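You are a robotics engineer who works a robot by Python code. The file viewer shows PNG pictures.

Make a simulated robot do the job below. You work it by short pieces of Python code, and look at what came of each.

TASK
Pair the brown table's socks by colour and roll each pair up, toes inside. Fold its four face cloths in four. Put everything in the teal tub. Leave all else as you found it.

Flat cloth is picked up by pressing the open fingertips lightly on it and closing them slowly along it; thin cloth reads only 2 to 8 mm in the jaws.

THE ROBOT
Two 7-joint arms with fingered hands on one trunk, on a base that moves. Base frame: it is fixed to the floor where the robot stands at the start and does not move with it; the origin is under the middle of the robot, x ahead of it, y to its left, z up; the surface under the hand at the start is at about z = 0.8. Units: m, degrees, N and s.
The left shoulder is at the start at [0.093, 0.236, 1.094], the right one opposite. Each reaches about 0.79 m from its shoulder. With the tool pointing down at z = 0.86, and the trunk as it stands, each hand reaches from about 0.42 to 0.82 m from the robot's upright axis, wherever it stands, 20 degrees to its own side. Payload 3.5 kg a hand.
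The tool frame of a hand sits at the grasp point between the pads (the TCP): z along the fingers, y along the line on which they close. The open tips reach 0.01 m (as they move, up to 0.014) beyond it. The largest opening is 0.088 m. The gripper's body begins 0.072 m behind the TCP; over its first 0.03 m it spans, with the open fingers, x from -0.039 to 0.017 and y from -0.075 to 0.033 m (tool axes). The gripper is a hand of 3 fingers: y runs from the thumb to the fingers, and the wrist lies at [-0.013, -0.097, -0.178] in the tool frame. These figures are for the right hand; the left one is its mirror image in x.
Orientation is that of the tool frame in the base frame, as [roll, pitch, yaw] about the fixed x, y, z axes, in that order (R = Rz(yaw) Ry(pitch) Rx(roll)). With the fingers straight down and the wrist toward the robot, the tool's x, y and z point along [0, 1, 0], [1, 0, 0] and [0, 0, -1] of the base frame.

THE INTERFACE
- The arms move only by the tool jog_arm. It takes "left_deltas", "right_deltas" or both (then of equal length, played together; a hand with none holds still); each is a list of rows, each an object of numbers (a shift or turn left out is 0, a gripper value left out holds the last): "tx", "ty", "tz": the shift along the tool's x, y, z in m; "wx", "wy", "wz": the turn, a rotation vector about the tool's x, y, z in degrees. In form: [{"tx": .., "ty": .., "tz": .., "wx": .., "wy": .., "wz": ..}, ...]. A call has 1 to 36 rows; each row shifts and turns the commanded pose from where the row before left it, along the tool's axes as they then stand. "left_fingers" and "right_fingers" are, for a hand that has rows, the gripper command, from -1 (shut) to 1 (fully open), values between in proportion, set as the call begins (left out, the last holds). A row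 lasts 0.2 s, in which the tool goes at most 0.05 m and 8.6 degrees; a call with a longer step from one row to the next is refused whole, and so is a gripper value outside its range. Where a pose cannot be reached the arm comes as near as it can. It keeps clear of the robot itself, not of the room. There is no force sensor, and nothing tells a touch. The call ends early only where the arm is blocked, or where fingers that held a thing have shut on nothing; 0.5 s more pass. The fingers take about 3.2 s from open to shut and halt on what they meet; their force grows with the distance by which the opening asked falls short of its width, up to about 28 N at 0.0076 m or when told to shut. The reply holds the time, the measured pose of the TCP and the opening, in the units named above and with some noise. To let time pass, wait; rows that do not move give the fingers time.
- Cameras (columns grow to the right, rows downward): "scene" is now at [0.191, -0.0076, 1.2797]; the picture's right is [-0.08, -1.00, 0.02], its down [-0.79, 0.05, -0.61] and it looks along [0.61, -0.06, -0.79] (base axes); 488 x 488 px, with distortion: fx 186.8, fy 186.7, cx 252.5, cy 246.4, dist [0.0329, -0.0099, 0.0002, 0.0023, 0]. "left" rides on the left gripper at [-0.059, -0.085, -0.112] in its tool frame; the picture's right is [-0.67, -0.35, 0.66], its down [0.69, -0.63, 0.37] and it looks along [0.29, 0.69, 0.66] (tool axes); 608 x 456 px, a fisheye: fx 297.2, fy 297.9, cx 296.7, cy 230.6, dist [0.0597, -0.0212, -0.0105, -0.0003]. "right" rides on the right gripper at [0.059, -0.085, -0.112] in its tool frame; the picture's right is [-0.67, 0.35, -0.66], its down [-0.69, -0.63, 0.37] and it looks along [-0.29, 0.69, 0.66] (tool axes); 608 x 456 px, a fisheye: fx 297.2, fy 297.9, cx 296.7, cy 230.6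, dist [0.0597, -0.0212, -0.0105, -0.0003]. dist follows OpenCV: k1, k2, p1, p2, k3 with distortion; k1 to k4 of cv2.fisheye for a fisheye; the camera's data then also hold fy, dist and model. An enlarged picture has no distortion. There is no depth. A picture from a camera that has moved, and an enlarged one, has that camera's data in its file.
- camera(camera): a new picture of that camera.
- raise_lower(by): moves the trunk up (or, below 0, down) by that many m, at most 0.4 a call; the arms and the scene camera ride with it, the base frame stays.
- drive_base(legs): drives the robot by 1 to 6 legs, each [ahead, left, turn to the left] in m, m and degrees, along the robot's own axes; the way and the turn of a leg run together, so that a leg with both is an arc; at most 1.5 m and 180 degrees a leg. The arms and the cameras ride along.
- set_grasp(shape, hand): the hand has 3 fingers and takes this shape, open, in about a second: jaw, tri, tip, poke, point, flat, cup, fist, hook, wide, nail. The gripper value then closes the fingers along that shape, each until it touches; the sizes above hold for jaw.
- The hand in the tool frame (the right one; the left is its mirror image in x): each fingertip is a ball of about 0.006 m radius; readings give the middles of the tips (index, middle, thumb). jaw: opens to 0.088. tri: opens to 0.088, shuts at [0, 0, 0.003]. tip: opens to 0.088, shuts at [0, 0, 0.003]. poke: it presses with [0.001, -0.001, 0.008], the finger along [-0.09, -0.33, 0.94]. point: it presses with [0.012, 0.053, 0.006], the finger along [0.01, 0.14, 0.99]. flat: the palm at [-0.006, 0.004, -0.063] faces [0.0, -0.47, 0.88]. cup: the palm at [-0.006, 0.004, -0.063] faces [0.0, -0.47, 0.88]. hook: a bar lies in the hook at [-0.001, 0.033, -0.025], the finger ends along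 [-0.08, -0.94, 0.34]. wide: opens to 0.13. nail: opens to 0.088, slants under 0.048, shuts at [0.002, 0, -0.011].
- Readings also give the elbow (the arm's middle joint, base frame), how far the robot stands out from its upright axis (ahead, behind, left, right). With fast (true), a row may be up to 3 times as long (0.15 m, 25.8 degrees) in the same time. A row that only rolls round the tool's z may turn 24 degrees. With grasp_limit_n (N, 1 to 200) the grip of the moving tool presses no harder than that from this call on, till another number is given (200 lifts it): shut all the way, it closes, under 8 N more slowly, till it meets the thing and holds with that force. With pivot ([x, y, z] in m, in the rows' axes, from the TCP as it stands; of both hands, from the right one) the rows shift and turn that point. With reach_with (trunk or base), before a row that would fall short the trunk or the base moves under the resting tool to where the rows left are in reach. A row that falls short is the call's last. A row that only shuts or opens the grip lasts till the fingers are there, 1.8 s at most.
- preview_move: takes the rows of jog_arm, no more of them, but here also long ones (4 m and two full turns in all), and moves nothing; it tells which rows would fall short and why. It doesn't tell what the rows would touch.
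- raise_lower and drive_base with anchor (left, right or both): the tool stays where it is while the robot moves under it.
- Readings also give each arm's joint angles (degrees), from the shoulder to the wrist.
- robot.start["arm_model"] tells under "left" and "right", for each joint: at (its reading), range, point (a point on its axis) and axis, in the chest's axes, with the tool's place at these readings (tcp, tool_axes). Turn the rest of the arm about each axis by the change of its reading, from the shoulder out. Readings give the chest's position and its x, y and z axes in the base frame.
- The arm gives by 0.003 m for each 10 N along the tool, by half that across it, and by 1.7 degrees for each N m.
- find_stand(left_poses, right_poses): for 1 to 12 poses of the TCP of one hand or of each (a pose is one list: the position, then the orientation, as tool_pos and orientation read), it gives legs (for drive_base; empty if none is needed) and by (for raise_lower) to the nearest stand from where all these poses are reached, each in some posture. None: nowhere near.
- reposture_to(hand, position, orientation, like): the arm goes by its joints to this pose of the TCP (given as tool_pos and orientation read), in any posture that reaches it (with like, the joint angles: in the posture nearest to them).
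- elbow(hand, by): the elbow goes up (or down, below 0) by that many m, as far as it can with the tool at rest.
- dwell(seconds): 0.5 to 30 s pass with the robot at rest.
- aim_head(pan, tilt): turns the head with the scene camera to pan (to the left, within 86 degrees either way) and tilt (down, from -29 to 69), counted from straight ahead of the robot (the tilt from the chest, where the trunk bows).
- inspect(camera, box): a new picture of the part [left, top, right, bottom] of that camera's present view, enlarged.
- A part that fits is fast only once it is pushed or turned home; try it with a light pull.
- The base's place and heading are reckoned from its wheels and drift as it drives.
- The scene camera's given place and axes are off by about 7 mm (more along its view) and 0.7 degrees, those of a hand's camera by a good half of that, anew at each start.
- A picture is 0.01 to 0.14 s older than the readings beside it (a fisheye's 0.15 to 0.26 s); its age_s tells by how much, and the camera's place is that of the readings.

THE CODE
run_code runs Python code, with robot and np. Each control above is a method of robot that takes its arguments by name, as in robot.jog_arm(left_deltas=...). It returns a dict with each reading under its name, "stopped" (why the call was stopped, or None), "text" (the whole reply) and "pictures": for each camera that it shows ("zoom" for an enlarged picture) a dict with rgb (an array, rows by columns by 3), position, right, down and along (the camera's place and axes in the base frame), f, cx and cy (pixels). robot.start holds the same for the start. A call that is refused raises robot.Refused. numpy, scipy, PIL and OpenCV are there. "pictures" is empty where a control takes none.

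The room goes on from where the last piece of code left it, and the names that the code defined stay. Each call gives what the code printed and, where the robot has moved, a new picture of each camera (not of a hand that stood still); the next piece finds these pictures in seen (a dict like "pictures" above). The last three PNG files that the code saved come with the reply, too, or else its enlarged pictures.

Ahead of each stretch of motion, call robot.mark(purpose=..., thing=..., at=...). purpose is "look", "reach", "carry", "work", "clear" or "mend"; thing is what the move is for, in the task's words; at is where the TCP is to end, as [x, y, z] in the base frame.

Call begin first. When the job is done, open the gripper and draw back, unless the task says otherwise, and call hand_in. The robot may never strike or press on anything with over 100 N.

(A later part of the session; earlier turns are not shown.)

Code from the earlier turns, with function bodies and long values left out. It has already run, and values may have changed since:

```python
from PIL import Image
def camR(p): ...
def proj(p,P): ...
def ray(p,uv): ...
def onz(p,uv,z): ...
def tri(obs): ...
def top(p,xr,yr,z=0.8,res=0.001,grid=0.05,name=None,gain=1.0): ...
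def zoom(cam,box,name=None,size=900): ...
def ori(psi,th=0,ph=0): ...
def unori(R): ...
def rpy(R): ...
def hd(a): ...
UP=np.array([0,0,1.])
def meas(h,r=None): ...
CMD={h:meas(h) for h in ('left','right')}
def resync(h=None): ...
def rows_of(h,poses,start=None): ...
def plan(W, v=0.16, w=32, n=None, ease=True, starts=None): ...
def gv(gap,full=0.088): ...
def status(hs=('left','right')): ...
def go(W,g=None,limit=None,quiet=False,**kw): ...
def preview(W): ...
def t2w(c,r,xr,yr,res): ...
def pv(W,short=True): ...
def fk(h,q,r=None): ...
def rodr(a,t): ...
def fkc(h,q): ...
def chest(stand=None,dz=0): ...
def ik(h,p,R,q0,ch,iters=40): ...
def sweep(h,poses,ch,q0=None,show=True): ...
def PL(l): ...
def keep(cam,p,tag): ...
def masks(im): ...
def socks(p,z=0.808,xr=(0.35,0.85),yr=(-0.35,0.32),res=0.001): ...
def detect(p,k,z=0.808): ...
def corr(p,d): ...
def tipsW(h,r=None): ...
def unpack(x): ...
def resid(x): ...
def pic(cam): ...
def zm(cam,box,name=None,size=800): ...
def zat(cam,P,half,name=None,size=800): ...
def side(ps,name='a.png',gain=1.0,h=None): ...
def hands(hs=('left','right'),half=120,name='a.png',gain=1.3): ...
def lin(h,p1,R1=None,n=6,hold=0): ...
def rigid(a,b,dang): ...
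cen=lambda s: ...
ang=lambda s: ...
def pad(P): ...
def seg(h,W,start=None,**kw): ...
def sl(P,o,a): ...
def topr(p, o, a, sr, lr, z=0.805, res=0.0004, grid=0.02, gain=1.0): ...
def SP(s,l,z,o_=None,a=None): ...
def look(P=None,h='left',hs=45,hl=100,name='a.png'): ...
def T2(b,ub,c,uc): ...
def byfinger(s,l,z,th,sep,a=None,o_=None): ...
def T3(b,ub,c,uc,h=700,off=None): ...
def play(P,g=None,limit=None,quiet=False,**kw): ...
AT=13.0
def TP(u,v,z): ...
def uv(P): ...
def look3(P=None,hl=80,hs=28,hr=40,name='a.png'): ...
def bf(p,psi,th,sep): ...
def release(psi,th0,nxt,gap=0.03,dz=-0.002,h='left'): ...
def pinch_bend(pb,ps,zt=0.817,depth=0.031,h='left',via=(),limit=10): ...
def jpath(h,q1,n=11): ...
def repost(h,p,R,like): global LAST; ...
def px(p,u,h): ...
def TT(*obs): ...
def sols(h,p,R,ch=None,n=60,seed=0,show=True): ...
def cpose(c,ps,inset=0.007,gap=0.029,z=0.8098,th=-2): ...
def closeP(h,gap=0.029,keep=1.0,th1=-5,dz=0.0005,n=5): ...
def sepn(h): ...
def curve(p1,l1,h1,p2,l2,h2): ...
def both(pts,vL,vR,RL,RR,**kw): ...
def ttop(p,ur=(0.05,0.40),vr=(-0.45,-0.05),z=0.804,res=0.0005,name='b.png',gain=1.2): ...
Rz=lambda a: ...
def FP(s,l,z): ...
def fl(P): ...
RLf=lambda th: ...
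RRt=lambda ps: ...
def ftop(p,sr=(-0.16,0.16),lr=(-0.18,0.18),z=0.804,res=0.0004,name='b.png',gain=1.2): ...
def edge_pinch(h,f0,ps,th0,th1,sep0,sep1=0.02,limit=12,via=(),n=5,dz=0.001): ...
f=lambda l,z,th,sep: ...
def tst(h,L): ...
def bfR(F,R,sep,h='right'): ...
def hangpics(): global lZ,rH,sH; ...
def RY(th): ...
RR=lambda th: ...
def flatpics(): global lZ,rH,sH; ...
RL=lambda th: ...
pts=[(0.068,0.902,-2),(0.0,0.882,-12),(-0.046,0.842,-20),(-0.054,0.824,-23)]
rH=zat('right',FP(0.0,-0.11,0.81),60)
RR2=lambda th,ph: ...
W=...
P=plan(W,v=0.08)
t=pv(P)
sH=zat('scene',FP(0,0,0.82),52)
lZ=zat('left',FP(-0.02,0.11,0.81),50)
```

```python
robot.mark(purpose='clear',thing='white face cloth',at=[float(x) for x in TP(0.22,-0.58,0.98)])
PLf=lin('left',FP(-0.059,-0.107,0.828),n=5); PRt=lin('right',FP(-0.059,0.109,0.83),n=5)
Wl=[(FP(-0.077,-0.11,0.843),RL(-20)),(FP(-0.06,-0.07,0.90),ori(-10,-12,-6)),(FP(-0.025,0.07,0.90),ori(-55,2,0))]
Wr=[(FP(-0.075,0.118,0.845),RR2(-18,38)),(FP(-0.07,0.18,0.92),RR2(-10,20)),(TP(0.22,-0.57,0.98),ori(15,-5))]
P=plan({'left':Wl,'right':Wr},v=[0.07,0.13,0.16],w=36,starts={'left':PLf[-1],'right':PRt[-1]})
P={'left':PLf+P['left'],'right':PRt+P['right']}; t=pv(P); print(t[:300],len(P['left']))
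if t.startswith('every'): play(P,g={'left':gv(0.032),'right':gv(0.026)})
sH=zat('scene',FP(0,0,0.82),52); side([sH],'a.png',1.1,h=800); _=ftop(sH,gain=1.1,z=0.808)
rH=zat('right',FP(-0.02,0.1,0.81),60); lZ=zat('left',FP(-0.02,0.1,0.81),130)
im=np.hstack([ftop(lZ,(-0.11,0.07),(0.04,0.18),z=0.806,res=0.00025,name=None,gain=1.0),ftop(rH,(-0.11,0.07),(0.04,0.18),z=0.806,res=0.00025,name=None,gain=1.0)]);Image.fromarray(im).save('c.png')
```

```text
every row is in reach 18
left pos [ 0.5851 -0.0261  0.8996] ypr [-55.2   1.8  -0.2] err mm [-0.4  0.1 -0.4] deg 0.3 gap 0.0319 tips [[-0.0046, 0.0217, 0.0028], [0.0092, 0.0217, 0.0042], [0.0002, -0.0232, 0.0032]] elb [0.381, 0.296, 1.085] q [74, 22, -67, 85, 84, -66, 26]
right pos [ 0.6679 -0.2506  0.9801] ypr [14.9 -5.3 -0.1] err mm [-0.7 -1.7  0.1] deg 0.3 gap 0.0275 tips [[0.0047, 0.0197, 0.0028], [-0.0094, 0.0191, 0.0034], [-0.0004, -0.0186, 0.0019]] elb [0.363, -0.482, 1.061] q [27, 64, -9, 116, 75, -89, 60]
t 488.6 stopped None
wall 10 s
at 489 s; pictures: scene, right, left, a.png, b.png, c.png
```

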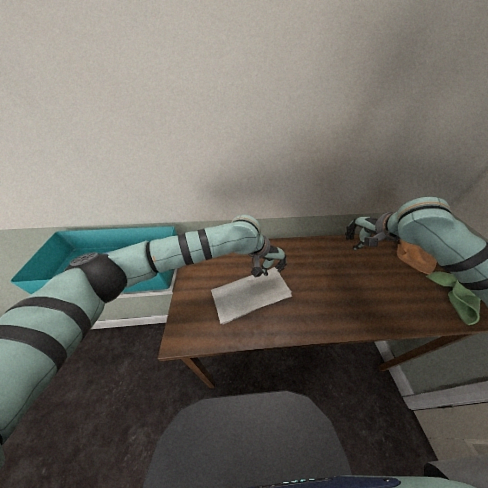

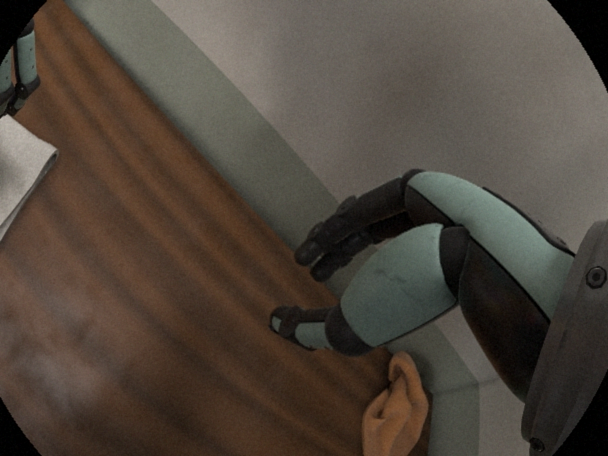

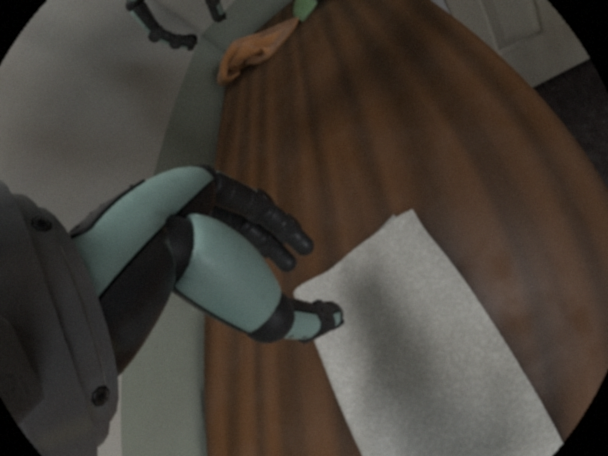

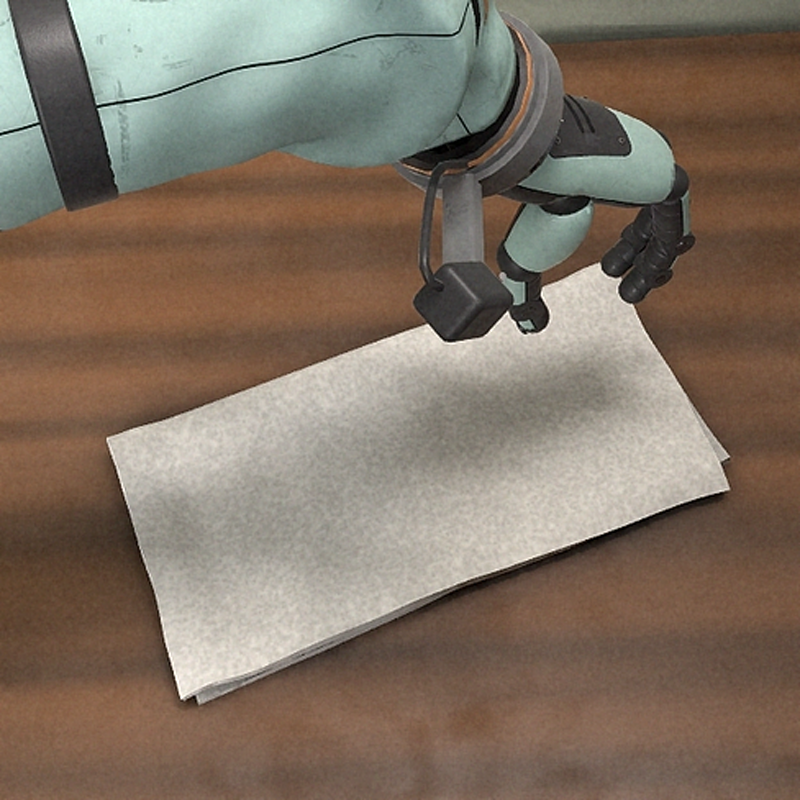

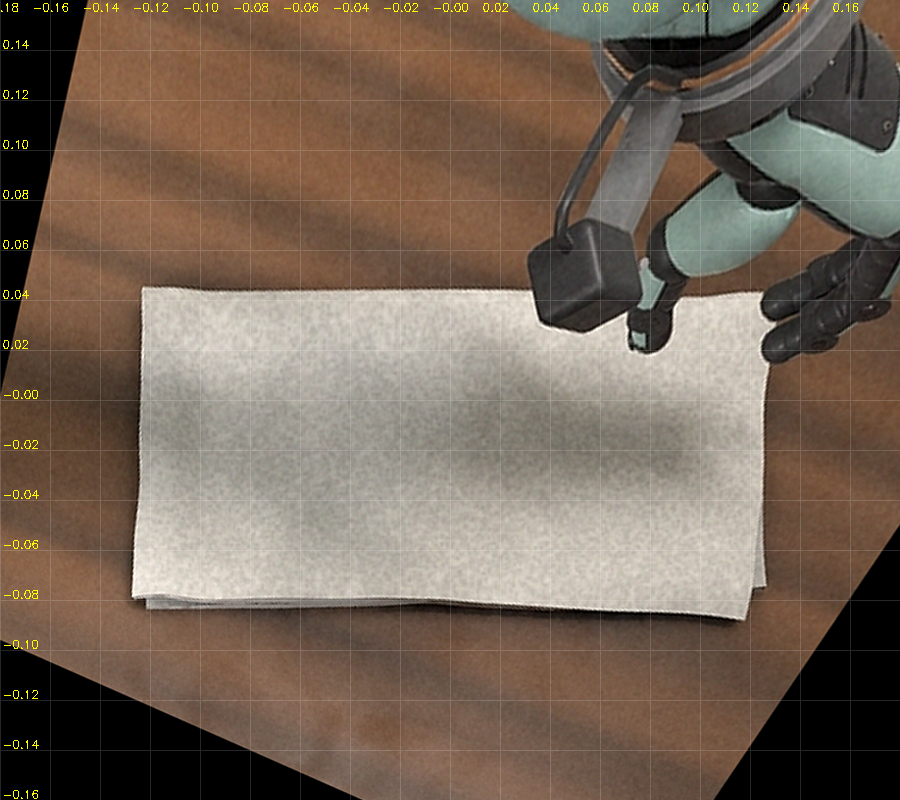

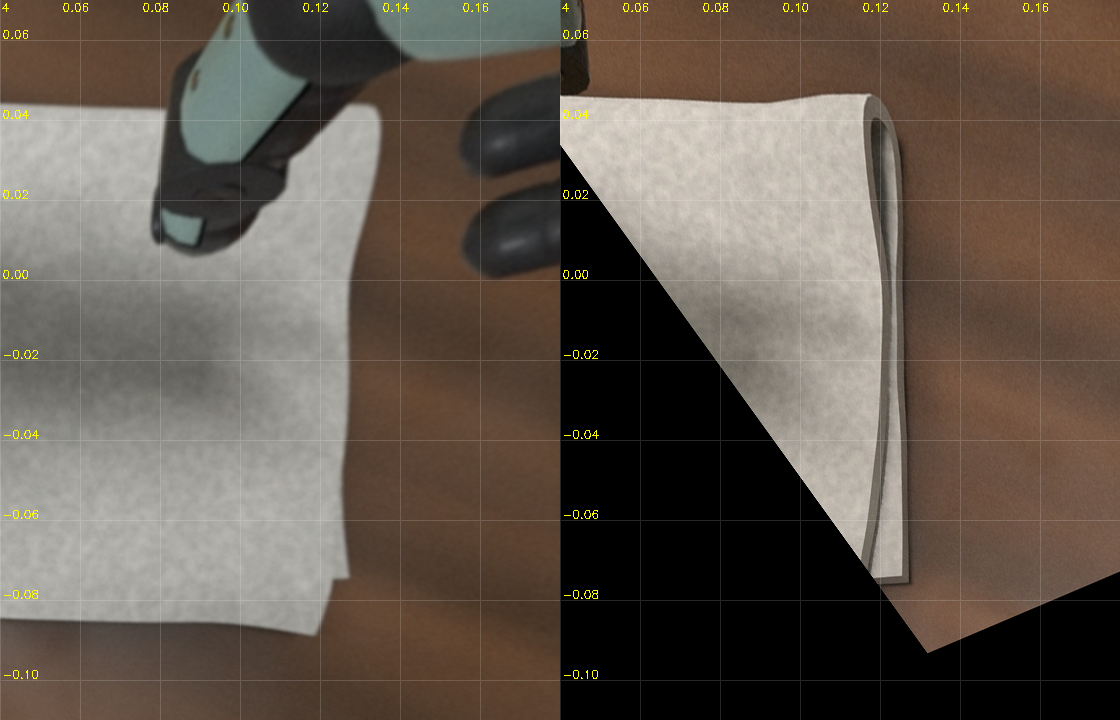

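```python
f0=FP(-0.023,0.134,0.807); p,R=bf(f0,-58,6,0.044)
print(pv({'left':[(p+UP*0.02,R),(p,R)]})[:150])
robot.mark(purpose='reach',thing='white face cloth',at=[float(x) for x in p])
edge_pinch('left',f0,-58,6,10,0.044)
robot.mark(purpose='work',thing='white face cloth',at=[float(x) for x in FP(-0.025,-0.089,0.838)])
go({'left':[(FP(-0.025,0.096,0.828),ori(-58,6)),(FP(-0.025,0.074,0.862),ori(-58,-4))]},v=0.07)
print(sepn('left'))
rH=zat('right',FP(-0.02,0.07,0.84),55); sH=zat('scene',FP(-0.02,0.07,0.84),28); side([rH,sH],'a.png',1.1,h=700)
```

```text
every row is in reach
down [0.0003 0.0001 0.0001] [[0.6173, -0.0815, 0.8074], [0.629, -0.0741, 0.8059], [0.5978, -0.041, 0.8116]]
left pos [ 0.6038 -0.0516  0.8138] ypr [-58.2  10.3  -0.1] err mm [ 0.3 -0.4  1.1] deg 0.4 gap 0.0 tips [[-0.0052, 0.0069, 0.0051], [0.009, 0.0049, 0.0048], [-0.0002, -0.0128, 0.0041]] elb [0.383, 0.215, 1.06] q [73, 6, -69, 58, 86, -65, 10]
t 492.4 stopped None
wall 5 s
(array([20.3, 20. ]), 0.0)
left pos [ 0.5874 -0.0289  0.8621] ypr [-58.1  -3.9  -0.3] err mm [-0.2  0.7  0.1] deg 0.3 gap 0.0 tips [[-0.001, 0.0036, 0.0046], [0.0073, 0.004, 0.0046], [0.0009, -0.011, 0.0036]] elb [0.366, 0.301, 1.054] q [68, 22, -67, 83, 79, -56, 15]
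t 494.1 stopped None
wall 6 s
(array([14.8, 16.3]), 0.0)
at 494 s; pictures: scene, left, a.png
```

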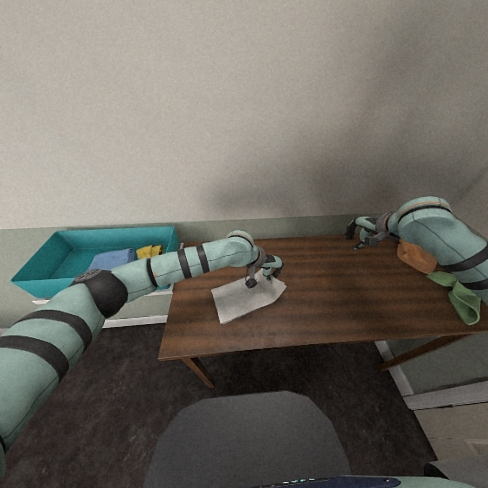

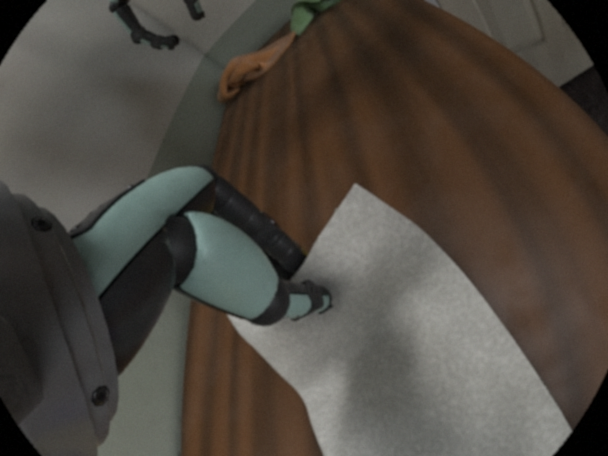

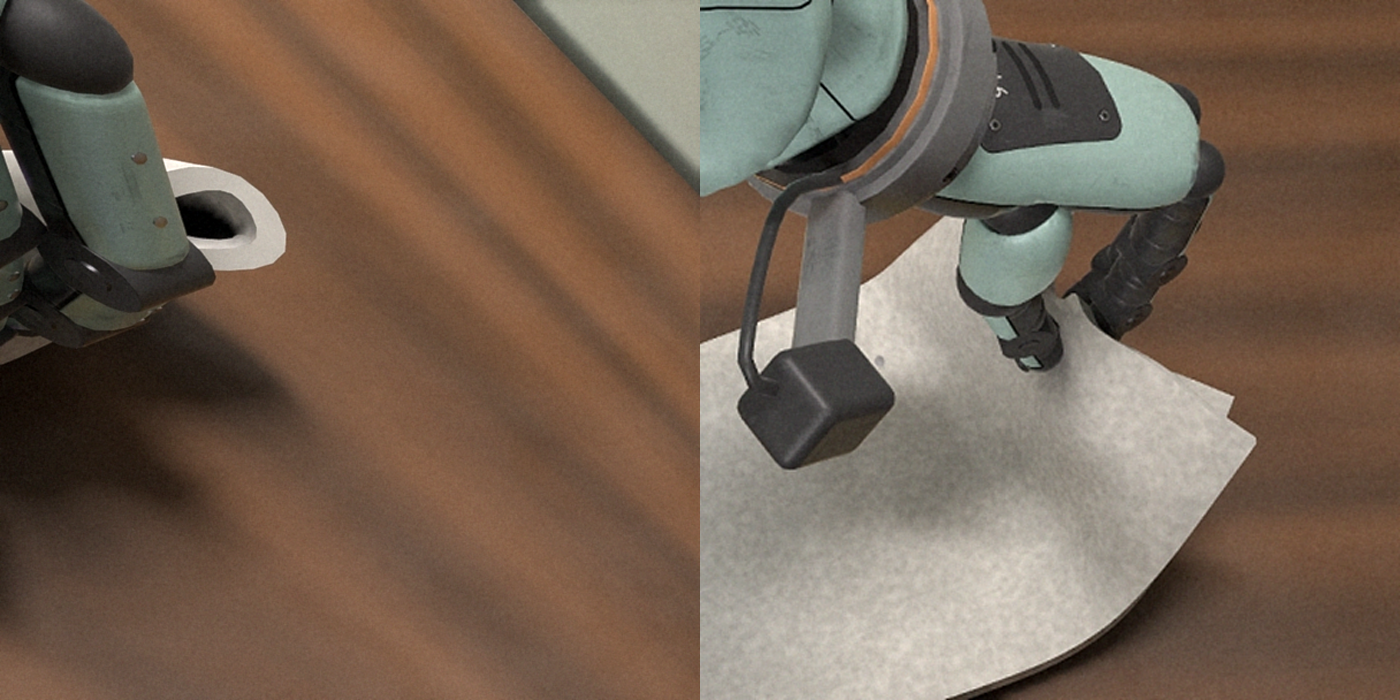

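```python
P=plan({'left':[(FP(-0.025,0.033,0.884),ori(-58,-13)),(FP(-0.024,-0.02,0.88),ori(-58,-21)),(FP(-0.024,-0.068,0.856),ori(-58,-27)),(FP(-0.024,-0.089,0.836),ori(-58,-29))]},v=0.09)
t=pv(P);print(t[:300]); o=sweep('left',P['left'][-1:],chest()); print(np.linalg.norm(o[0][2][5]-TP(0.21,0.012,0.904)))
if t.startswith('every'): play(P)
print(sepn('left'))
sH=zat('scene',FP(-0.02,-0.05,0.82),35); lZ=zat('left',FP(-0.02,-0.07,0.82),170); side([sH,lZ],'a.png',1.1,h=800); _=ftop(sH,(-0.12,0.08),(-0.16,0.04),z=0.812,res=0.0003,gain=1.0)
```

```text
every row is in reach
l [0.502 0.109 0.836] [-58. -29.   0.] err 0.000 [41, 52, -63, 106, 101, -18, -40] elb [0.22 0.45 1.02] wr [0.42 0.26 0.94]
0.1257692559502707
left pos [0.5025 0.1095 0.8358] ypr [-57.7 -28.7  -0.3] err mm [ 0.4  0.3 -0.2] deg 0.4 gap 0.0 tips [[-0.0012, 0.0046, 0.0044], [0.0073, 0.004, 0.0046], [0.0028, -0.0112, 0.0033]] elb [0.213, 0.446, 1.018] q [39, 52, -60, 107, 97, -20, -36]
t 497.5 stopped None
wall 15 s
(array([16.3, 15.9]), 0.0)
at 498 s; pictures: scene, left, a.png, b.png
```

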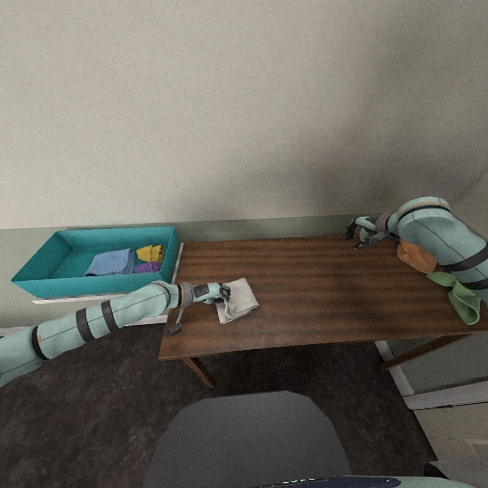

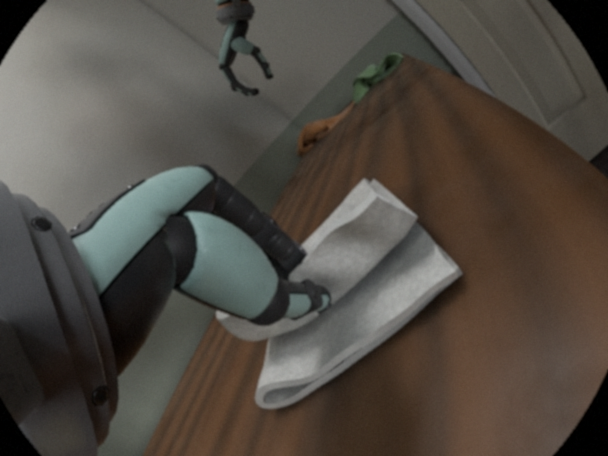

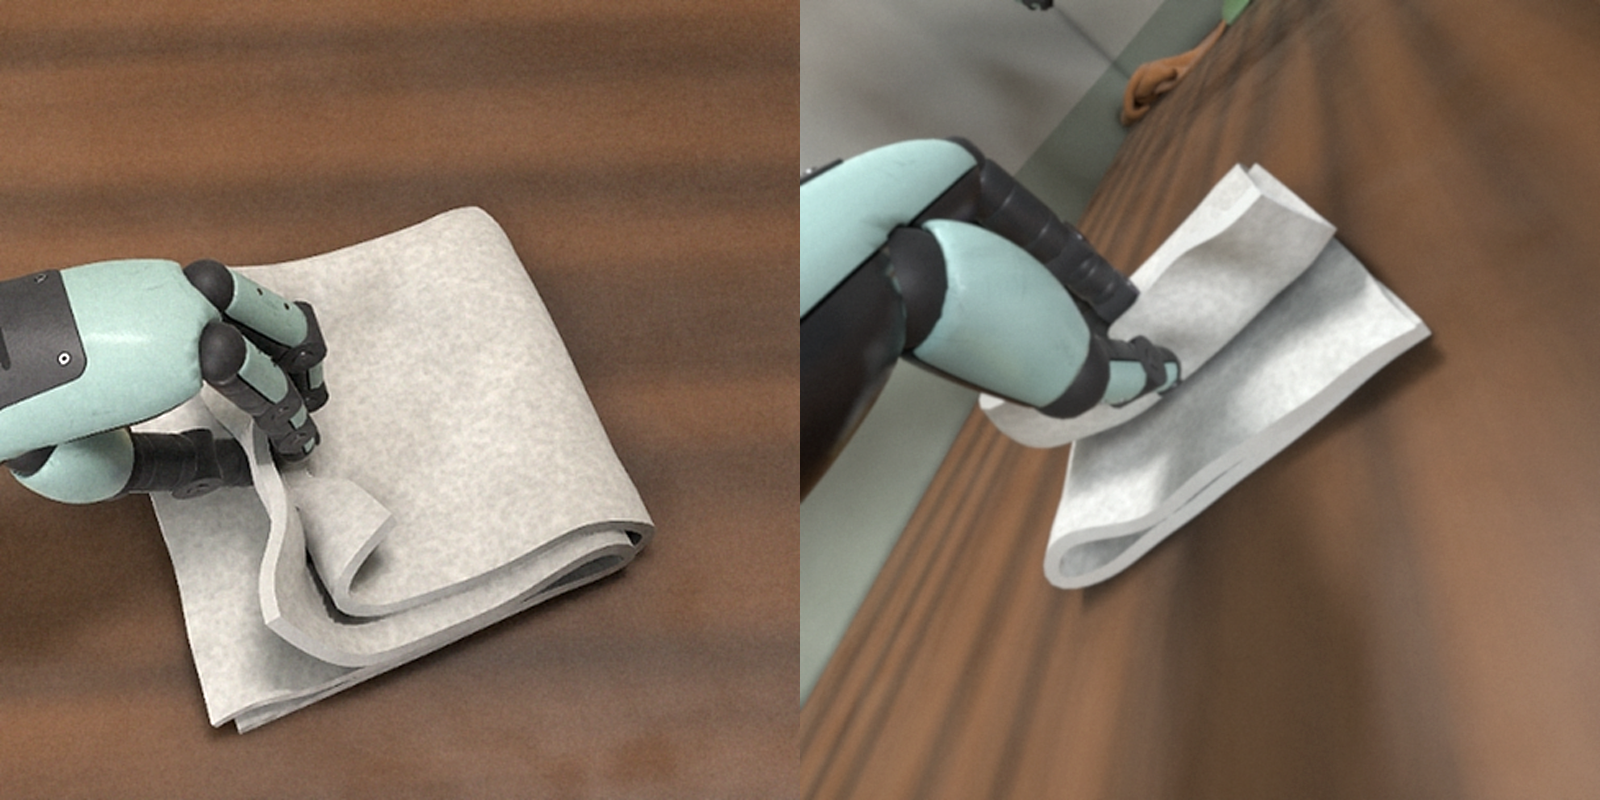

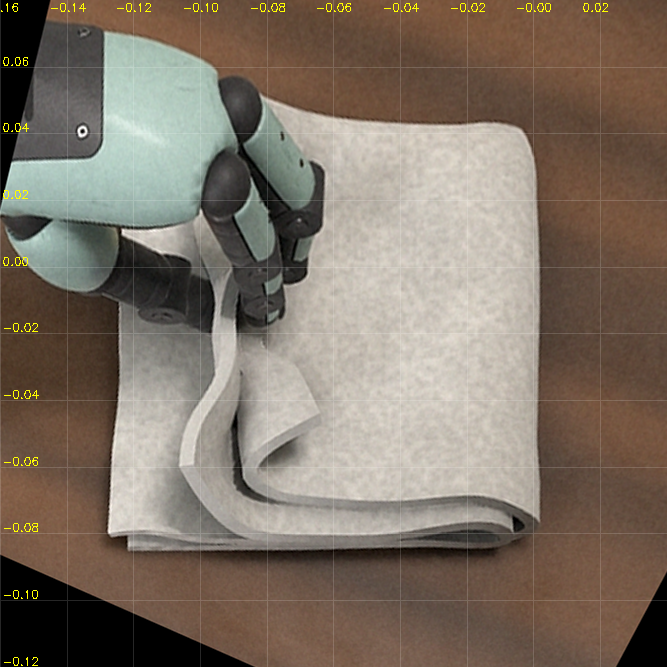

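```python
def rel2(s0,l0,ps,ds=-0.008):
    f=lambda dl,z,th,sep,k=0:bf(FP(s0+k*ds,l0+dl,z),ps,th,sep)
    P=[f(0.006,0.835,-27,0.018),f(0.007,0.833,-24,0.024),f(0.008,0.831,-20,0.03,0.3),f(0.007,0.829,-17,0.034,0.6),f(0.001,0.827,-15,0.036,1)]
    P+=seg('left',[f(-0.022,0.825,-14,0.036,1),f(-0.045,0.827,-14,0.036,1),f(-0.05,0.855,-10,0.036,1),f(-0.035,0.895,-6,0.036,0.5)],start=P[-1],v=0.07)
    return play({'left':P},g={'left':gv(0.024)})
robot.mark(purpose='clear',thing='white face cloth',at=[float(x) for x in FP(-0.028,-0.14,0.897)])
rel2(-0.022,-0.089,-58)
sH=zat('scene',FP(-0.02,-0.06,0.82),30); lZ=zat('left',FP(-0.02,-0.08,0.82),130); side([sH,lZ],'a.png',1.1,h=800); _=ftop(sH,(-0.12,0.08),(-0.16,0.04),z=0.812,res=0.0003,gain=1.0)
```

```text
left pos [0.472  0.153  0.8971] ypr [-58.1  -6.   -0.2] err mm [-0.2 -0.2  1. ] deg 0.2 gap 0.0254 tips [[-0.0048, 0.0188, 0.0037], [0.0091, 0.0181, 0.0038], [0.0002, -0.0178, 0.0018]] elb [0.24, 0.476, 1.113] q [57, 64, -65, 121, 86, -46, 9]
t 501.0 stopped None
wall 10 s
at 501 s; pictures: scene, left, a.png, b.png
```

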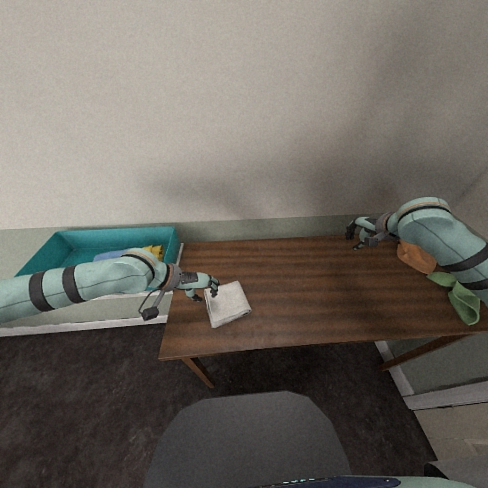

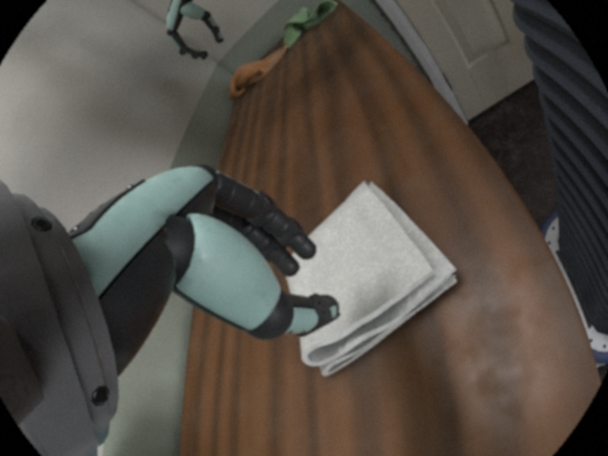

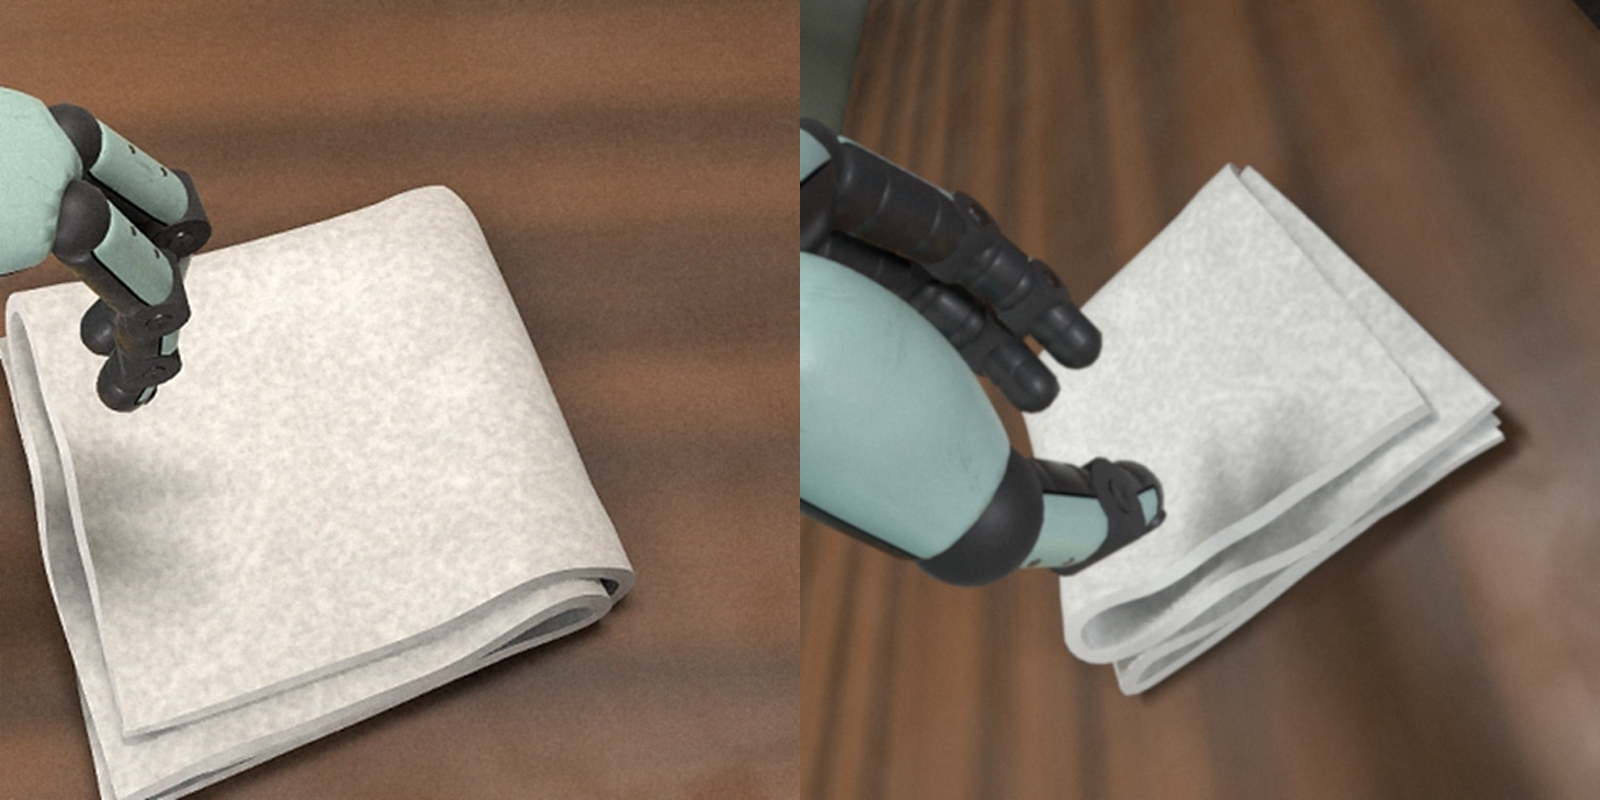

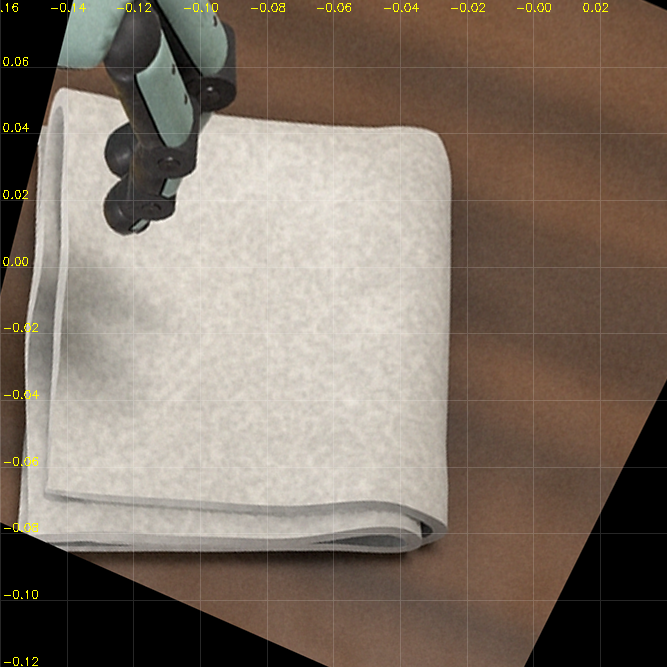

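```python
f0=FP(-0.018,-0.017,0.807)
p,R=bf(f0,-58,19,0.05)
robot.mark(purpose='reach',thing='white face cloth',at=[float(x) for x in p])
edge_pinch('left',f0,-58,19,28,0.05,sep1=0.027,via=[(p+UP*0.055-0.02*hd(-58),ori(-58,11))],limit=9,dz=0.002,n=6)
p0=CMD['left'][0]
robot.mark(purpose='carry',thing='white face cloth',at=[float(x) for x in TP(0.368,0.238,0.862)])
go({'left':[(p0+UP*0.02-0.004*hd(-58),ori(-58,26)),(p0+UP*0.10-0.035*hd(-58),ori(-52,22)),(TP(0.19,-0.1,1.04),ori(-25,20))]},v=[0.05,0.1,0.14])
print(sepn('left'))
Pm=meas('left')[0]-UP*0.05
sH=zat('scene',Pm,40); lZ=zat('left',Pm,140); side([sH,lZ],'a.png',1.1,h=700)
```

```text
down [ 0.0002 -0.0001  0.0002] [[0.5405, 0.0477, 0.8067], [0.5533, 0.0562, 0.8074], [0.5208, 0.0917, 0.8248]]
left pos [0.528  0.0791 0.8181] ypr [-58.3  27.9  -0.2] err mm [ 0.4 -0.6  0.1] deg 0.3 gap 0.0 tips [[-0.0037, 0.0038, 0.004], [0.0101, 0.0024, 0.0047], [0.0003, -0.0154, 0.0033]] elb [0.38, 0.317, 1.104] q [78, 27, -83, 84, 98, -78, 26]
t 506.2 stopped None
wall 12 s
(array([19.6, 20.4]), 0.0)
left pos [0.5338 0.203  1.0399] ypr [-25.4  20.3  -0.4] err mm [ 0.2  0.7 -0.1] deg 0.6 gap 0.0 tips [[-0.0034, 0.0036, 0.0038], [0.011, 0.0017, 0.005], [0.0027, -0.0165, 0.0044]] elb [0.308, 0.433, 1.249] q [95, 61, -76, 105, 118, -86, 52]
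t 509.4 stopped None
wall 15 s
(array([21., 20.]), 0.0)
at 510 s; pictures: scene, left, a.png
```

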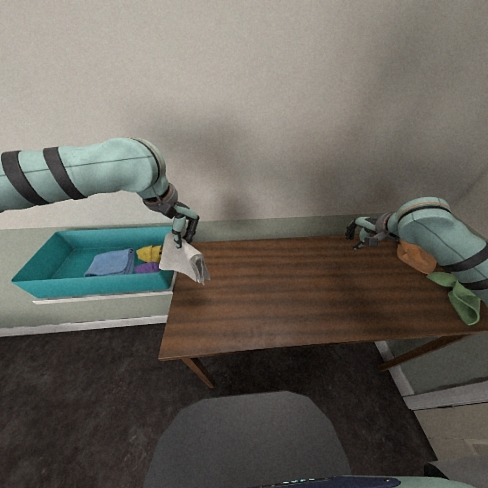

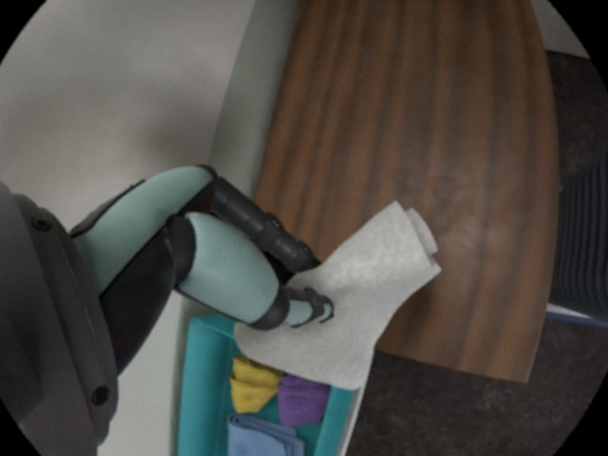

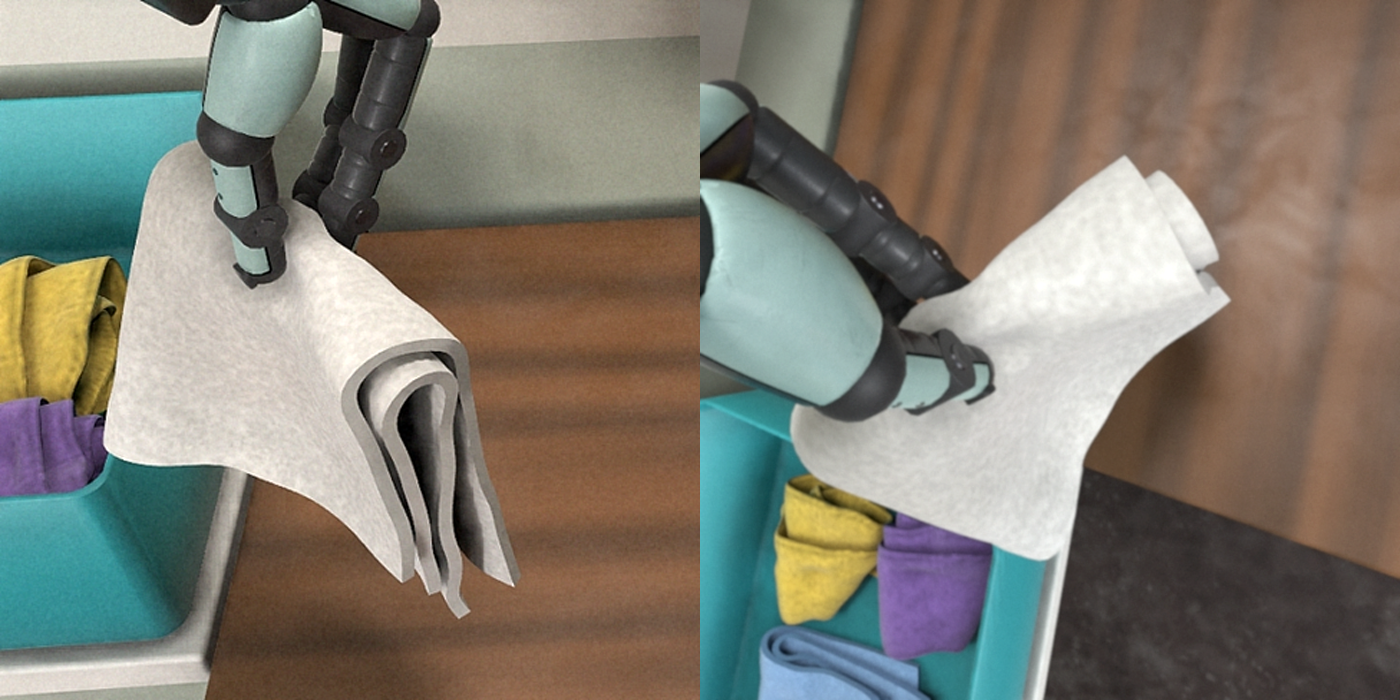

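```python
P=plan({'left':[(TP(0.25,0.08,1.06),ori(0,24)),(TP(0.285,0.23,1.045),ori(20,27)),(TP(0.278,0.24,0.975),ori(22,28))]},v=[0.16,0.16,0.1],w=34)
t=pv(P);print(t[:300])
if t.startswith('every'): play(P)
print(sepn('left'))
```

```text
every row is in reach
left pos [0.5436 0.5537 0.9752] ypr [21.8 27.9  0. ] err mm [0.7 0.3 0.2] deg 0.2 gap 0.0 tips [[-0.0059, 0.0013, 0.003], [0.011, 0.0017, 0.005], [0.0062, -0.0161, 0.0042]] elb [0.262, 0.473, 1.208] q [81, 70, -79, 53, 125, -88, 35]
t 516.1 stopped None
wall 18 s
(array([21.2, 18.5]), 0.0)
at 516 s; pictures: scene, left
```

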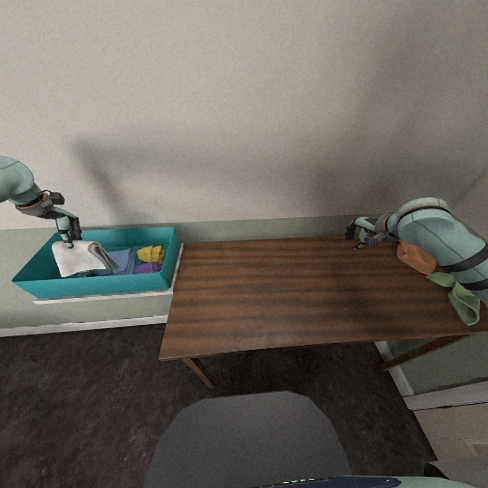

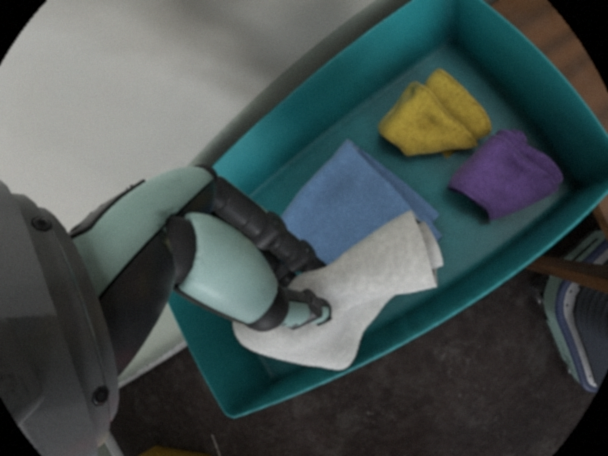

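```python
Pm=TP(0.28,0.235,0.9)
sH=zat('scene',Pm,38); lZ=zat('left',meas('left')[0]-UP*0.06,130); side([sH,lZ],'a.png',1.15,h=800)
```

```text
at 517 s; pictures: a.png
```

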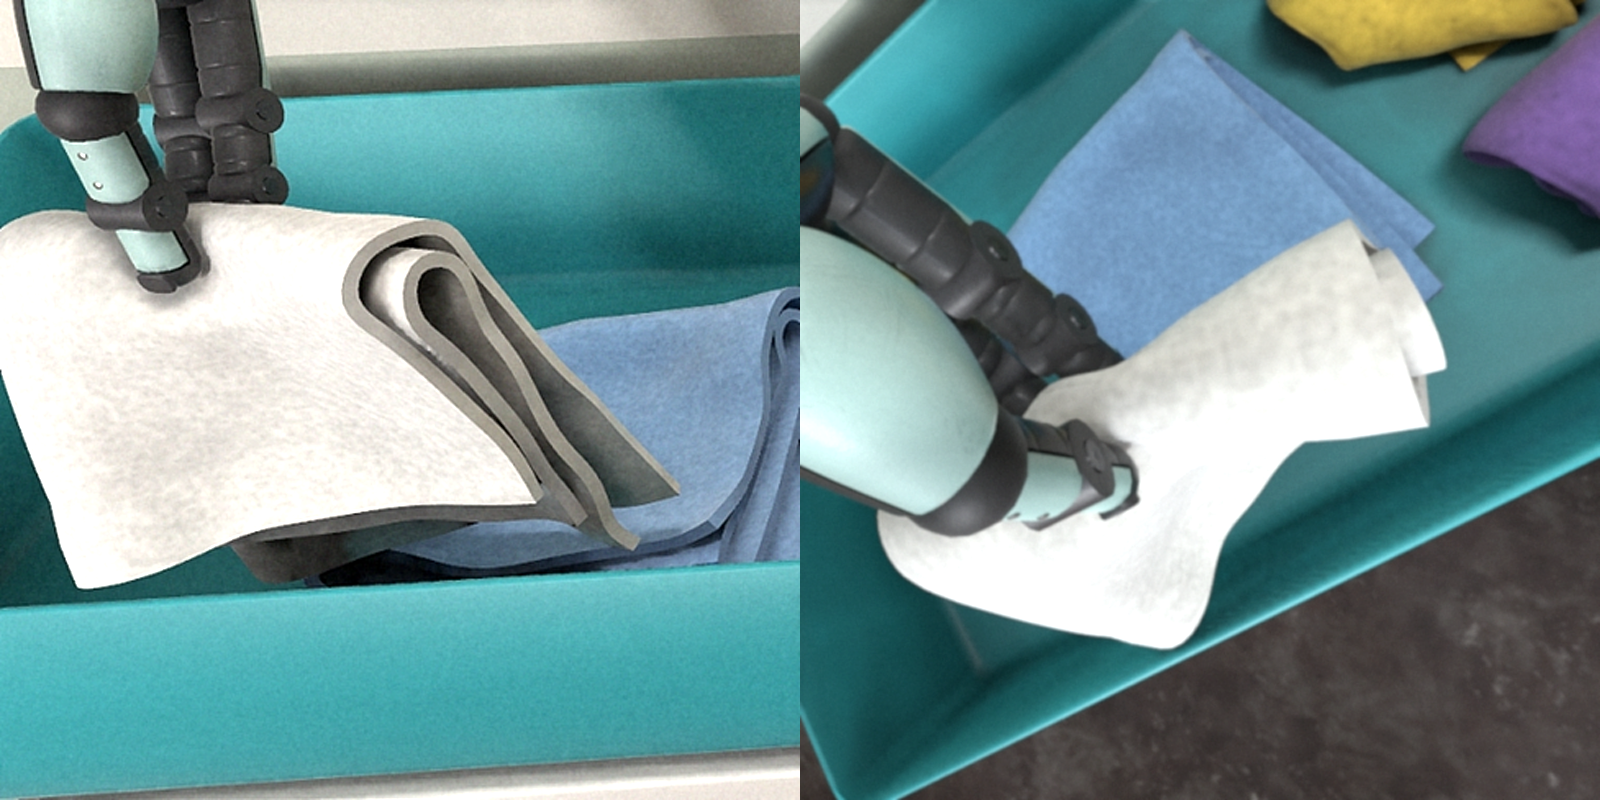

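```python
def onv(p,u_,v,h=800):
    d=ray(p,px(p,[u_],h))[0]; o=np.asarray(p['position']); n=hd(AT+90); t=((TP(0,v,0)-o)@n)/(d@n); X=o+t*d; return uv(X)[0].tolist(),round(X[2],3)
for nm,o_ in [('topL',[(sH,(82,587),800),(lZ,(372,647),800)]),('spineR',[(sH,(440,222),800),(lZ,(550,222),800)]),('spineR2',[(sH,(345,300),800),(lZ,(628,426),800)])]:
    X,e=TT(*o_);print(nm,uv(X),X[2].round(3),round(e,4))
for v in (0.175,0.185,0.195): print(v,[onv(sH,u_,v) for u_ in [(537,502),(580,522),(637,546),(680,493)]])
for v in (0.28,0.3): print(v,onv(sH,(265,582),v))
```

```text
topL [[0.213 0.285]] 0.907 0.0012
spineR [[0.277 0.181]] 0.979 0.0001
spineR2 [[0.244 0.189]] 0.982 0.001
0.175 [([0.234, 0.175], np.float64(0.906)), ([0.241, 0.175], np.float64(0.887)), ([0.25, 0.175], np.float64(0.861)), ([0.276, 0.175], np.float64(0.855))]
0.185 [([0.244, 0.185], np.float64(0.894)), ([0.25, 0.185], np.float64(0.875)), ([0.26, 0.185], np.float64(0.849)), ([0.287, 0.185], np.float64(0.842))]
0.195 [([0.253, 0.195], np.float64(0.882)), ([0.26, 0.195], np.float64(0.863)), ([0.27, 0.195], np.float64(0.836)), ([0.297, 0.195], np.float64(0.829))]
0.28 ([0.244, 0.28], np.float64(0.864))
0.3 ([0.259, 0.3], np.float64(0.844))
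at 517 s; pictures: none, as the robot has not moved
```

```python
P=plan({'left':[(TP(0.266,0.24,0.955),ori(22,29)),(TP(0.295,0.24,0.931),ori(24,26)),(TP(0.334,0.24,0.893),ori(28,17)),(TP(0.369,0.24,0.863),ori(32,8))]},v=0.07,w=30)
t=pv(P);print(t[:300])
if t.startswith('every'): play(P)
print(sepn('left'))
Pm=TP(0.31,0.235,0.84)
sH=zat('scene',Pm,35); lZ=zat('left',meas('left')[0]-0.04*hd(13),200); side([sH,lZ],'a.png',1.15,h=800)
```

```text
every row is in reach
left pos [0.6329 0.5743 0.8622] ypr [32.   8.2  0.1] err mm [ 1.3  0.4 -0.8] deg 0.2 gap 0.0 tips [[-0.0059, 0.0013, 0.003], [0.0108, 0.0034, 0.0066], [0.0055, -0.0156, 0.002]] elb [0.313, 0.429, 1.132] q [72, 52, -79, 32, 105, -53, 31]
t 519.5 stopped None
wall 18 s
(array([20.4, 20.3]), 0.0)
at 520 s; pictures: scene, left, a.png
```

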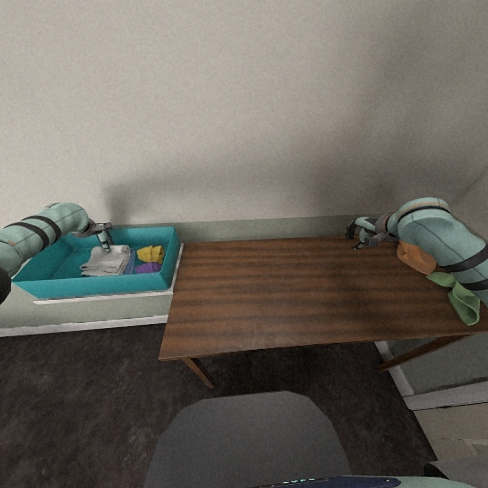

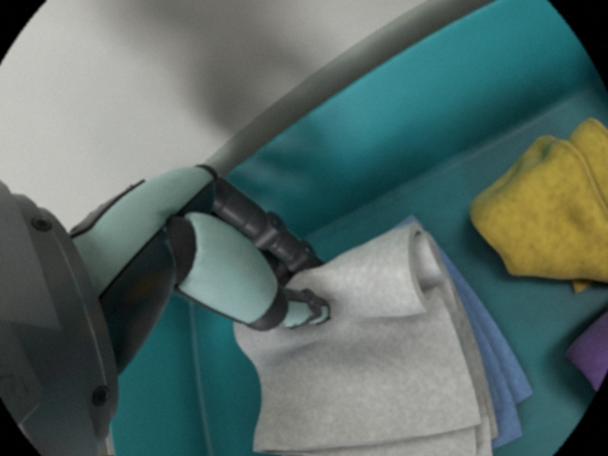

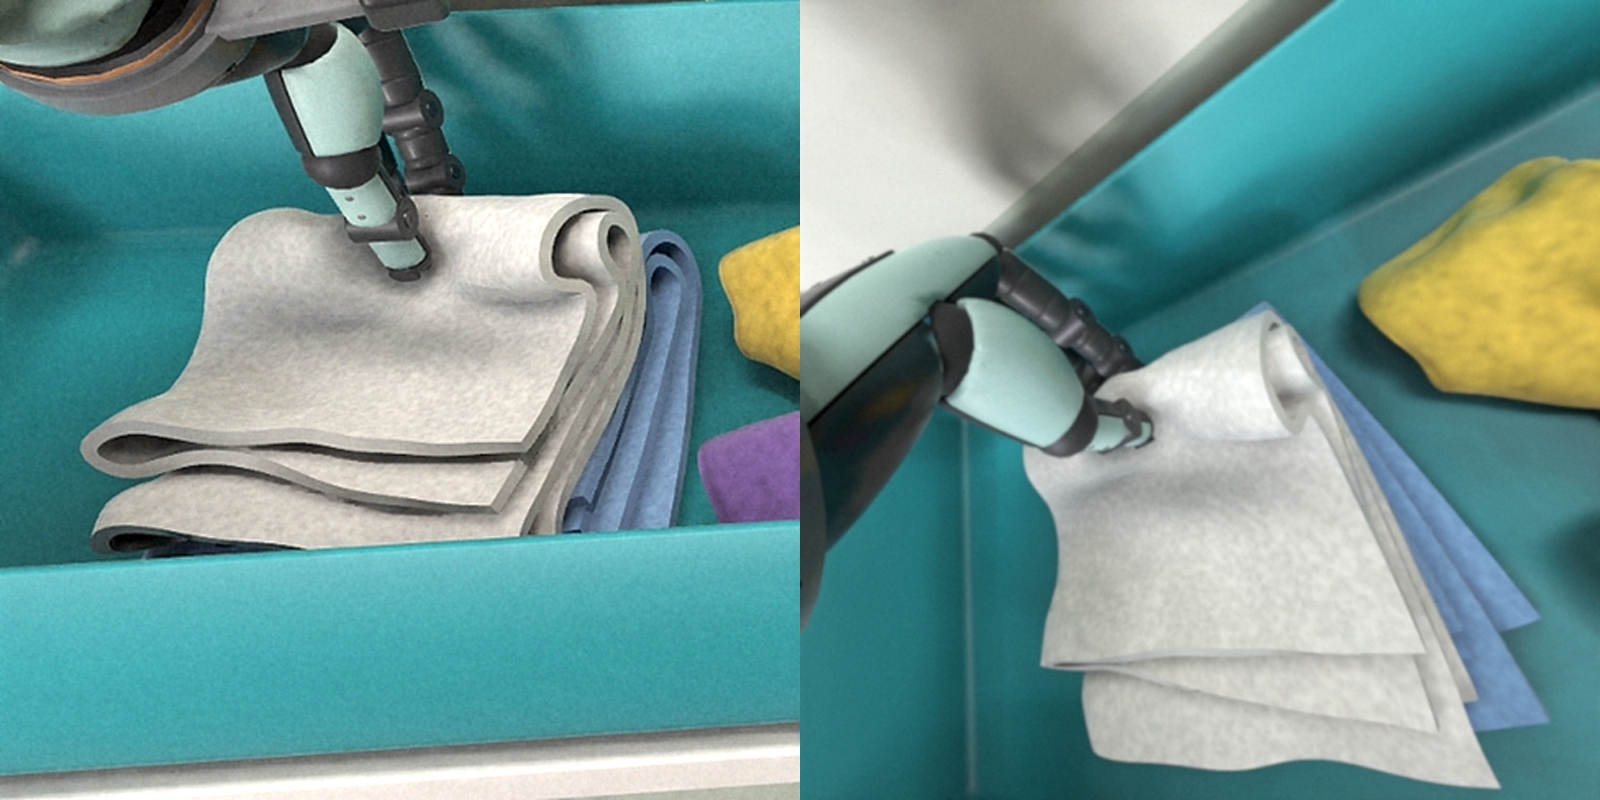

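```python
for nm,o_ in [('c1',[(sH,(524,445),800),(lZ,(624,653),800)]),('c2',[(sH,(497,508),800),(lZ,(634,728),800)]),('topL',[(sH,(82,445),800),(lZ,(241,665),800)]),('botL',[(sH,(93,535),800),(lZ,(297,755),800)])]:
    X,e=TT(*o_);print(nm,uv(X),X[2].round(3),round(e,4))
print(uv(onz(lZ,px(lZ,[[698,787]],800),0.838)),uv(onz(lZ,px(lZ,[[676,700]],800),0.835)),'blue',uv(onz(lZ,px(lZ,[[739,620],[749,720]],800),0.817)))
```

```text
c1 [[0.283 0.183]] 0.851 0.0003
c2 [[0.267 0.189]] 0.843 0.0005
topL [[0.285 0.303]] 0.861 0.0003
botL [[0.258 0.291]] 0.852 0.0011
[[0.255 0.182]] [[0.269 0.179]] blue [[0.279 0.158]
 [0.259 0.167]]
at 520 s; pictures: none, as the robot has not moved
```

```python
import inspect as _ins
a=zat('scene',TP(0.32,0.22,0.85),55); b=pic('left')
side([a],'a.png',1.1,h=800); side([b],'b.png',1.1,h=800); side([pic('scene')],'c.png',1.1,h=976)
```

```text
at 520 s; pictures: a.png, b.png, c.png
```

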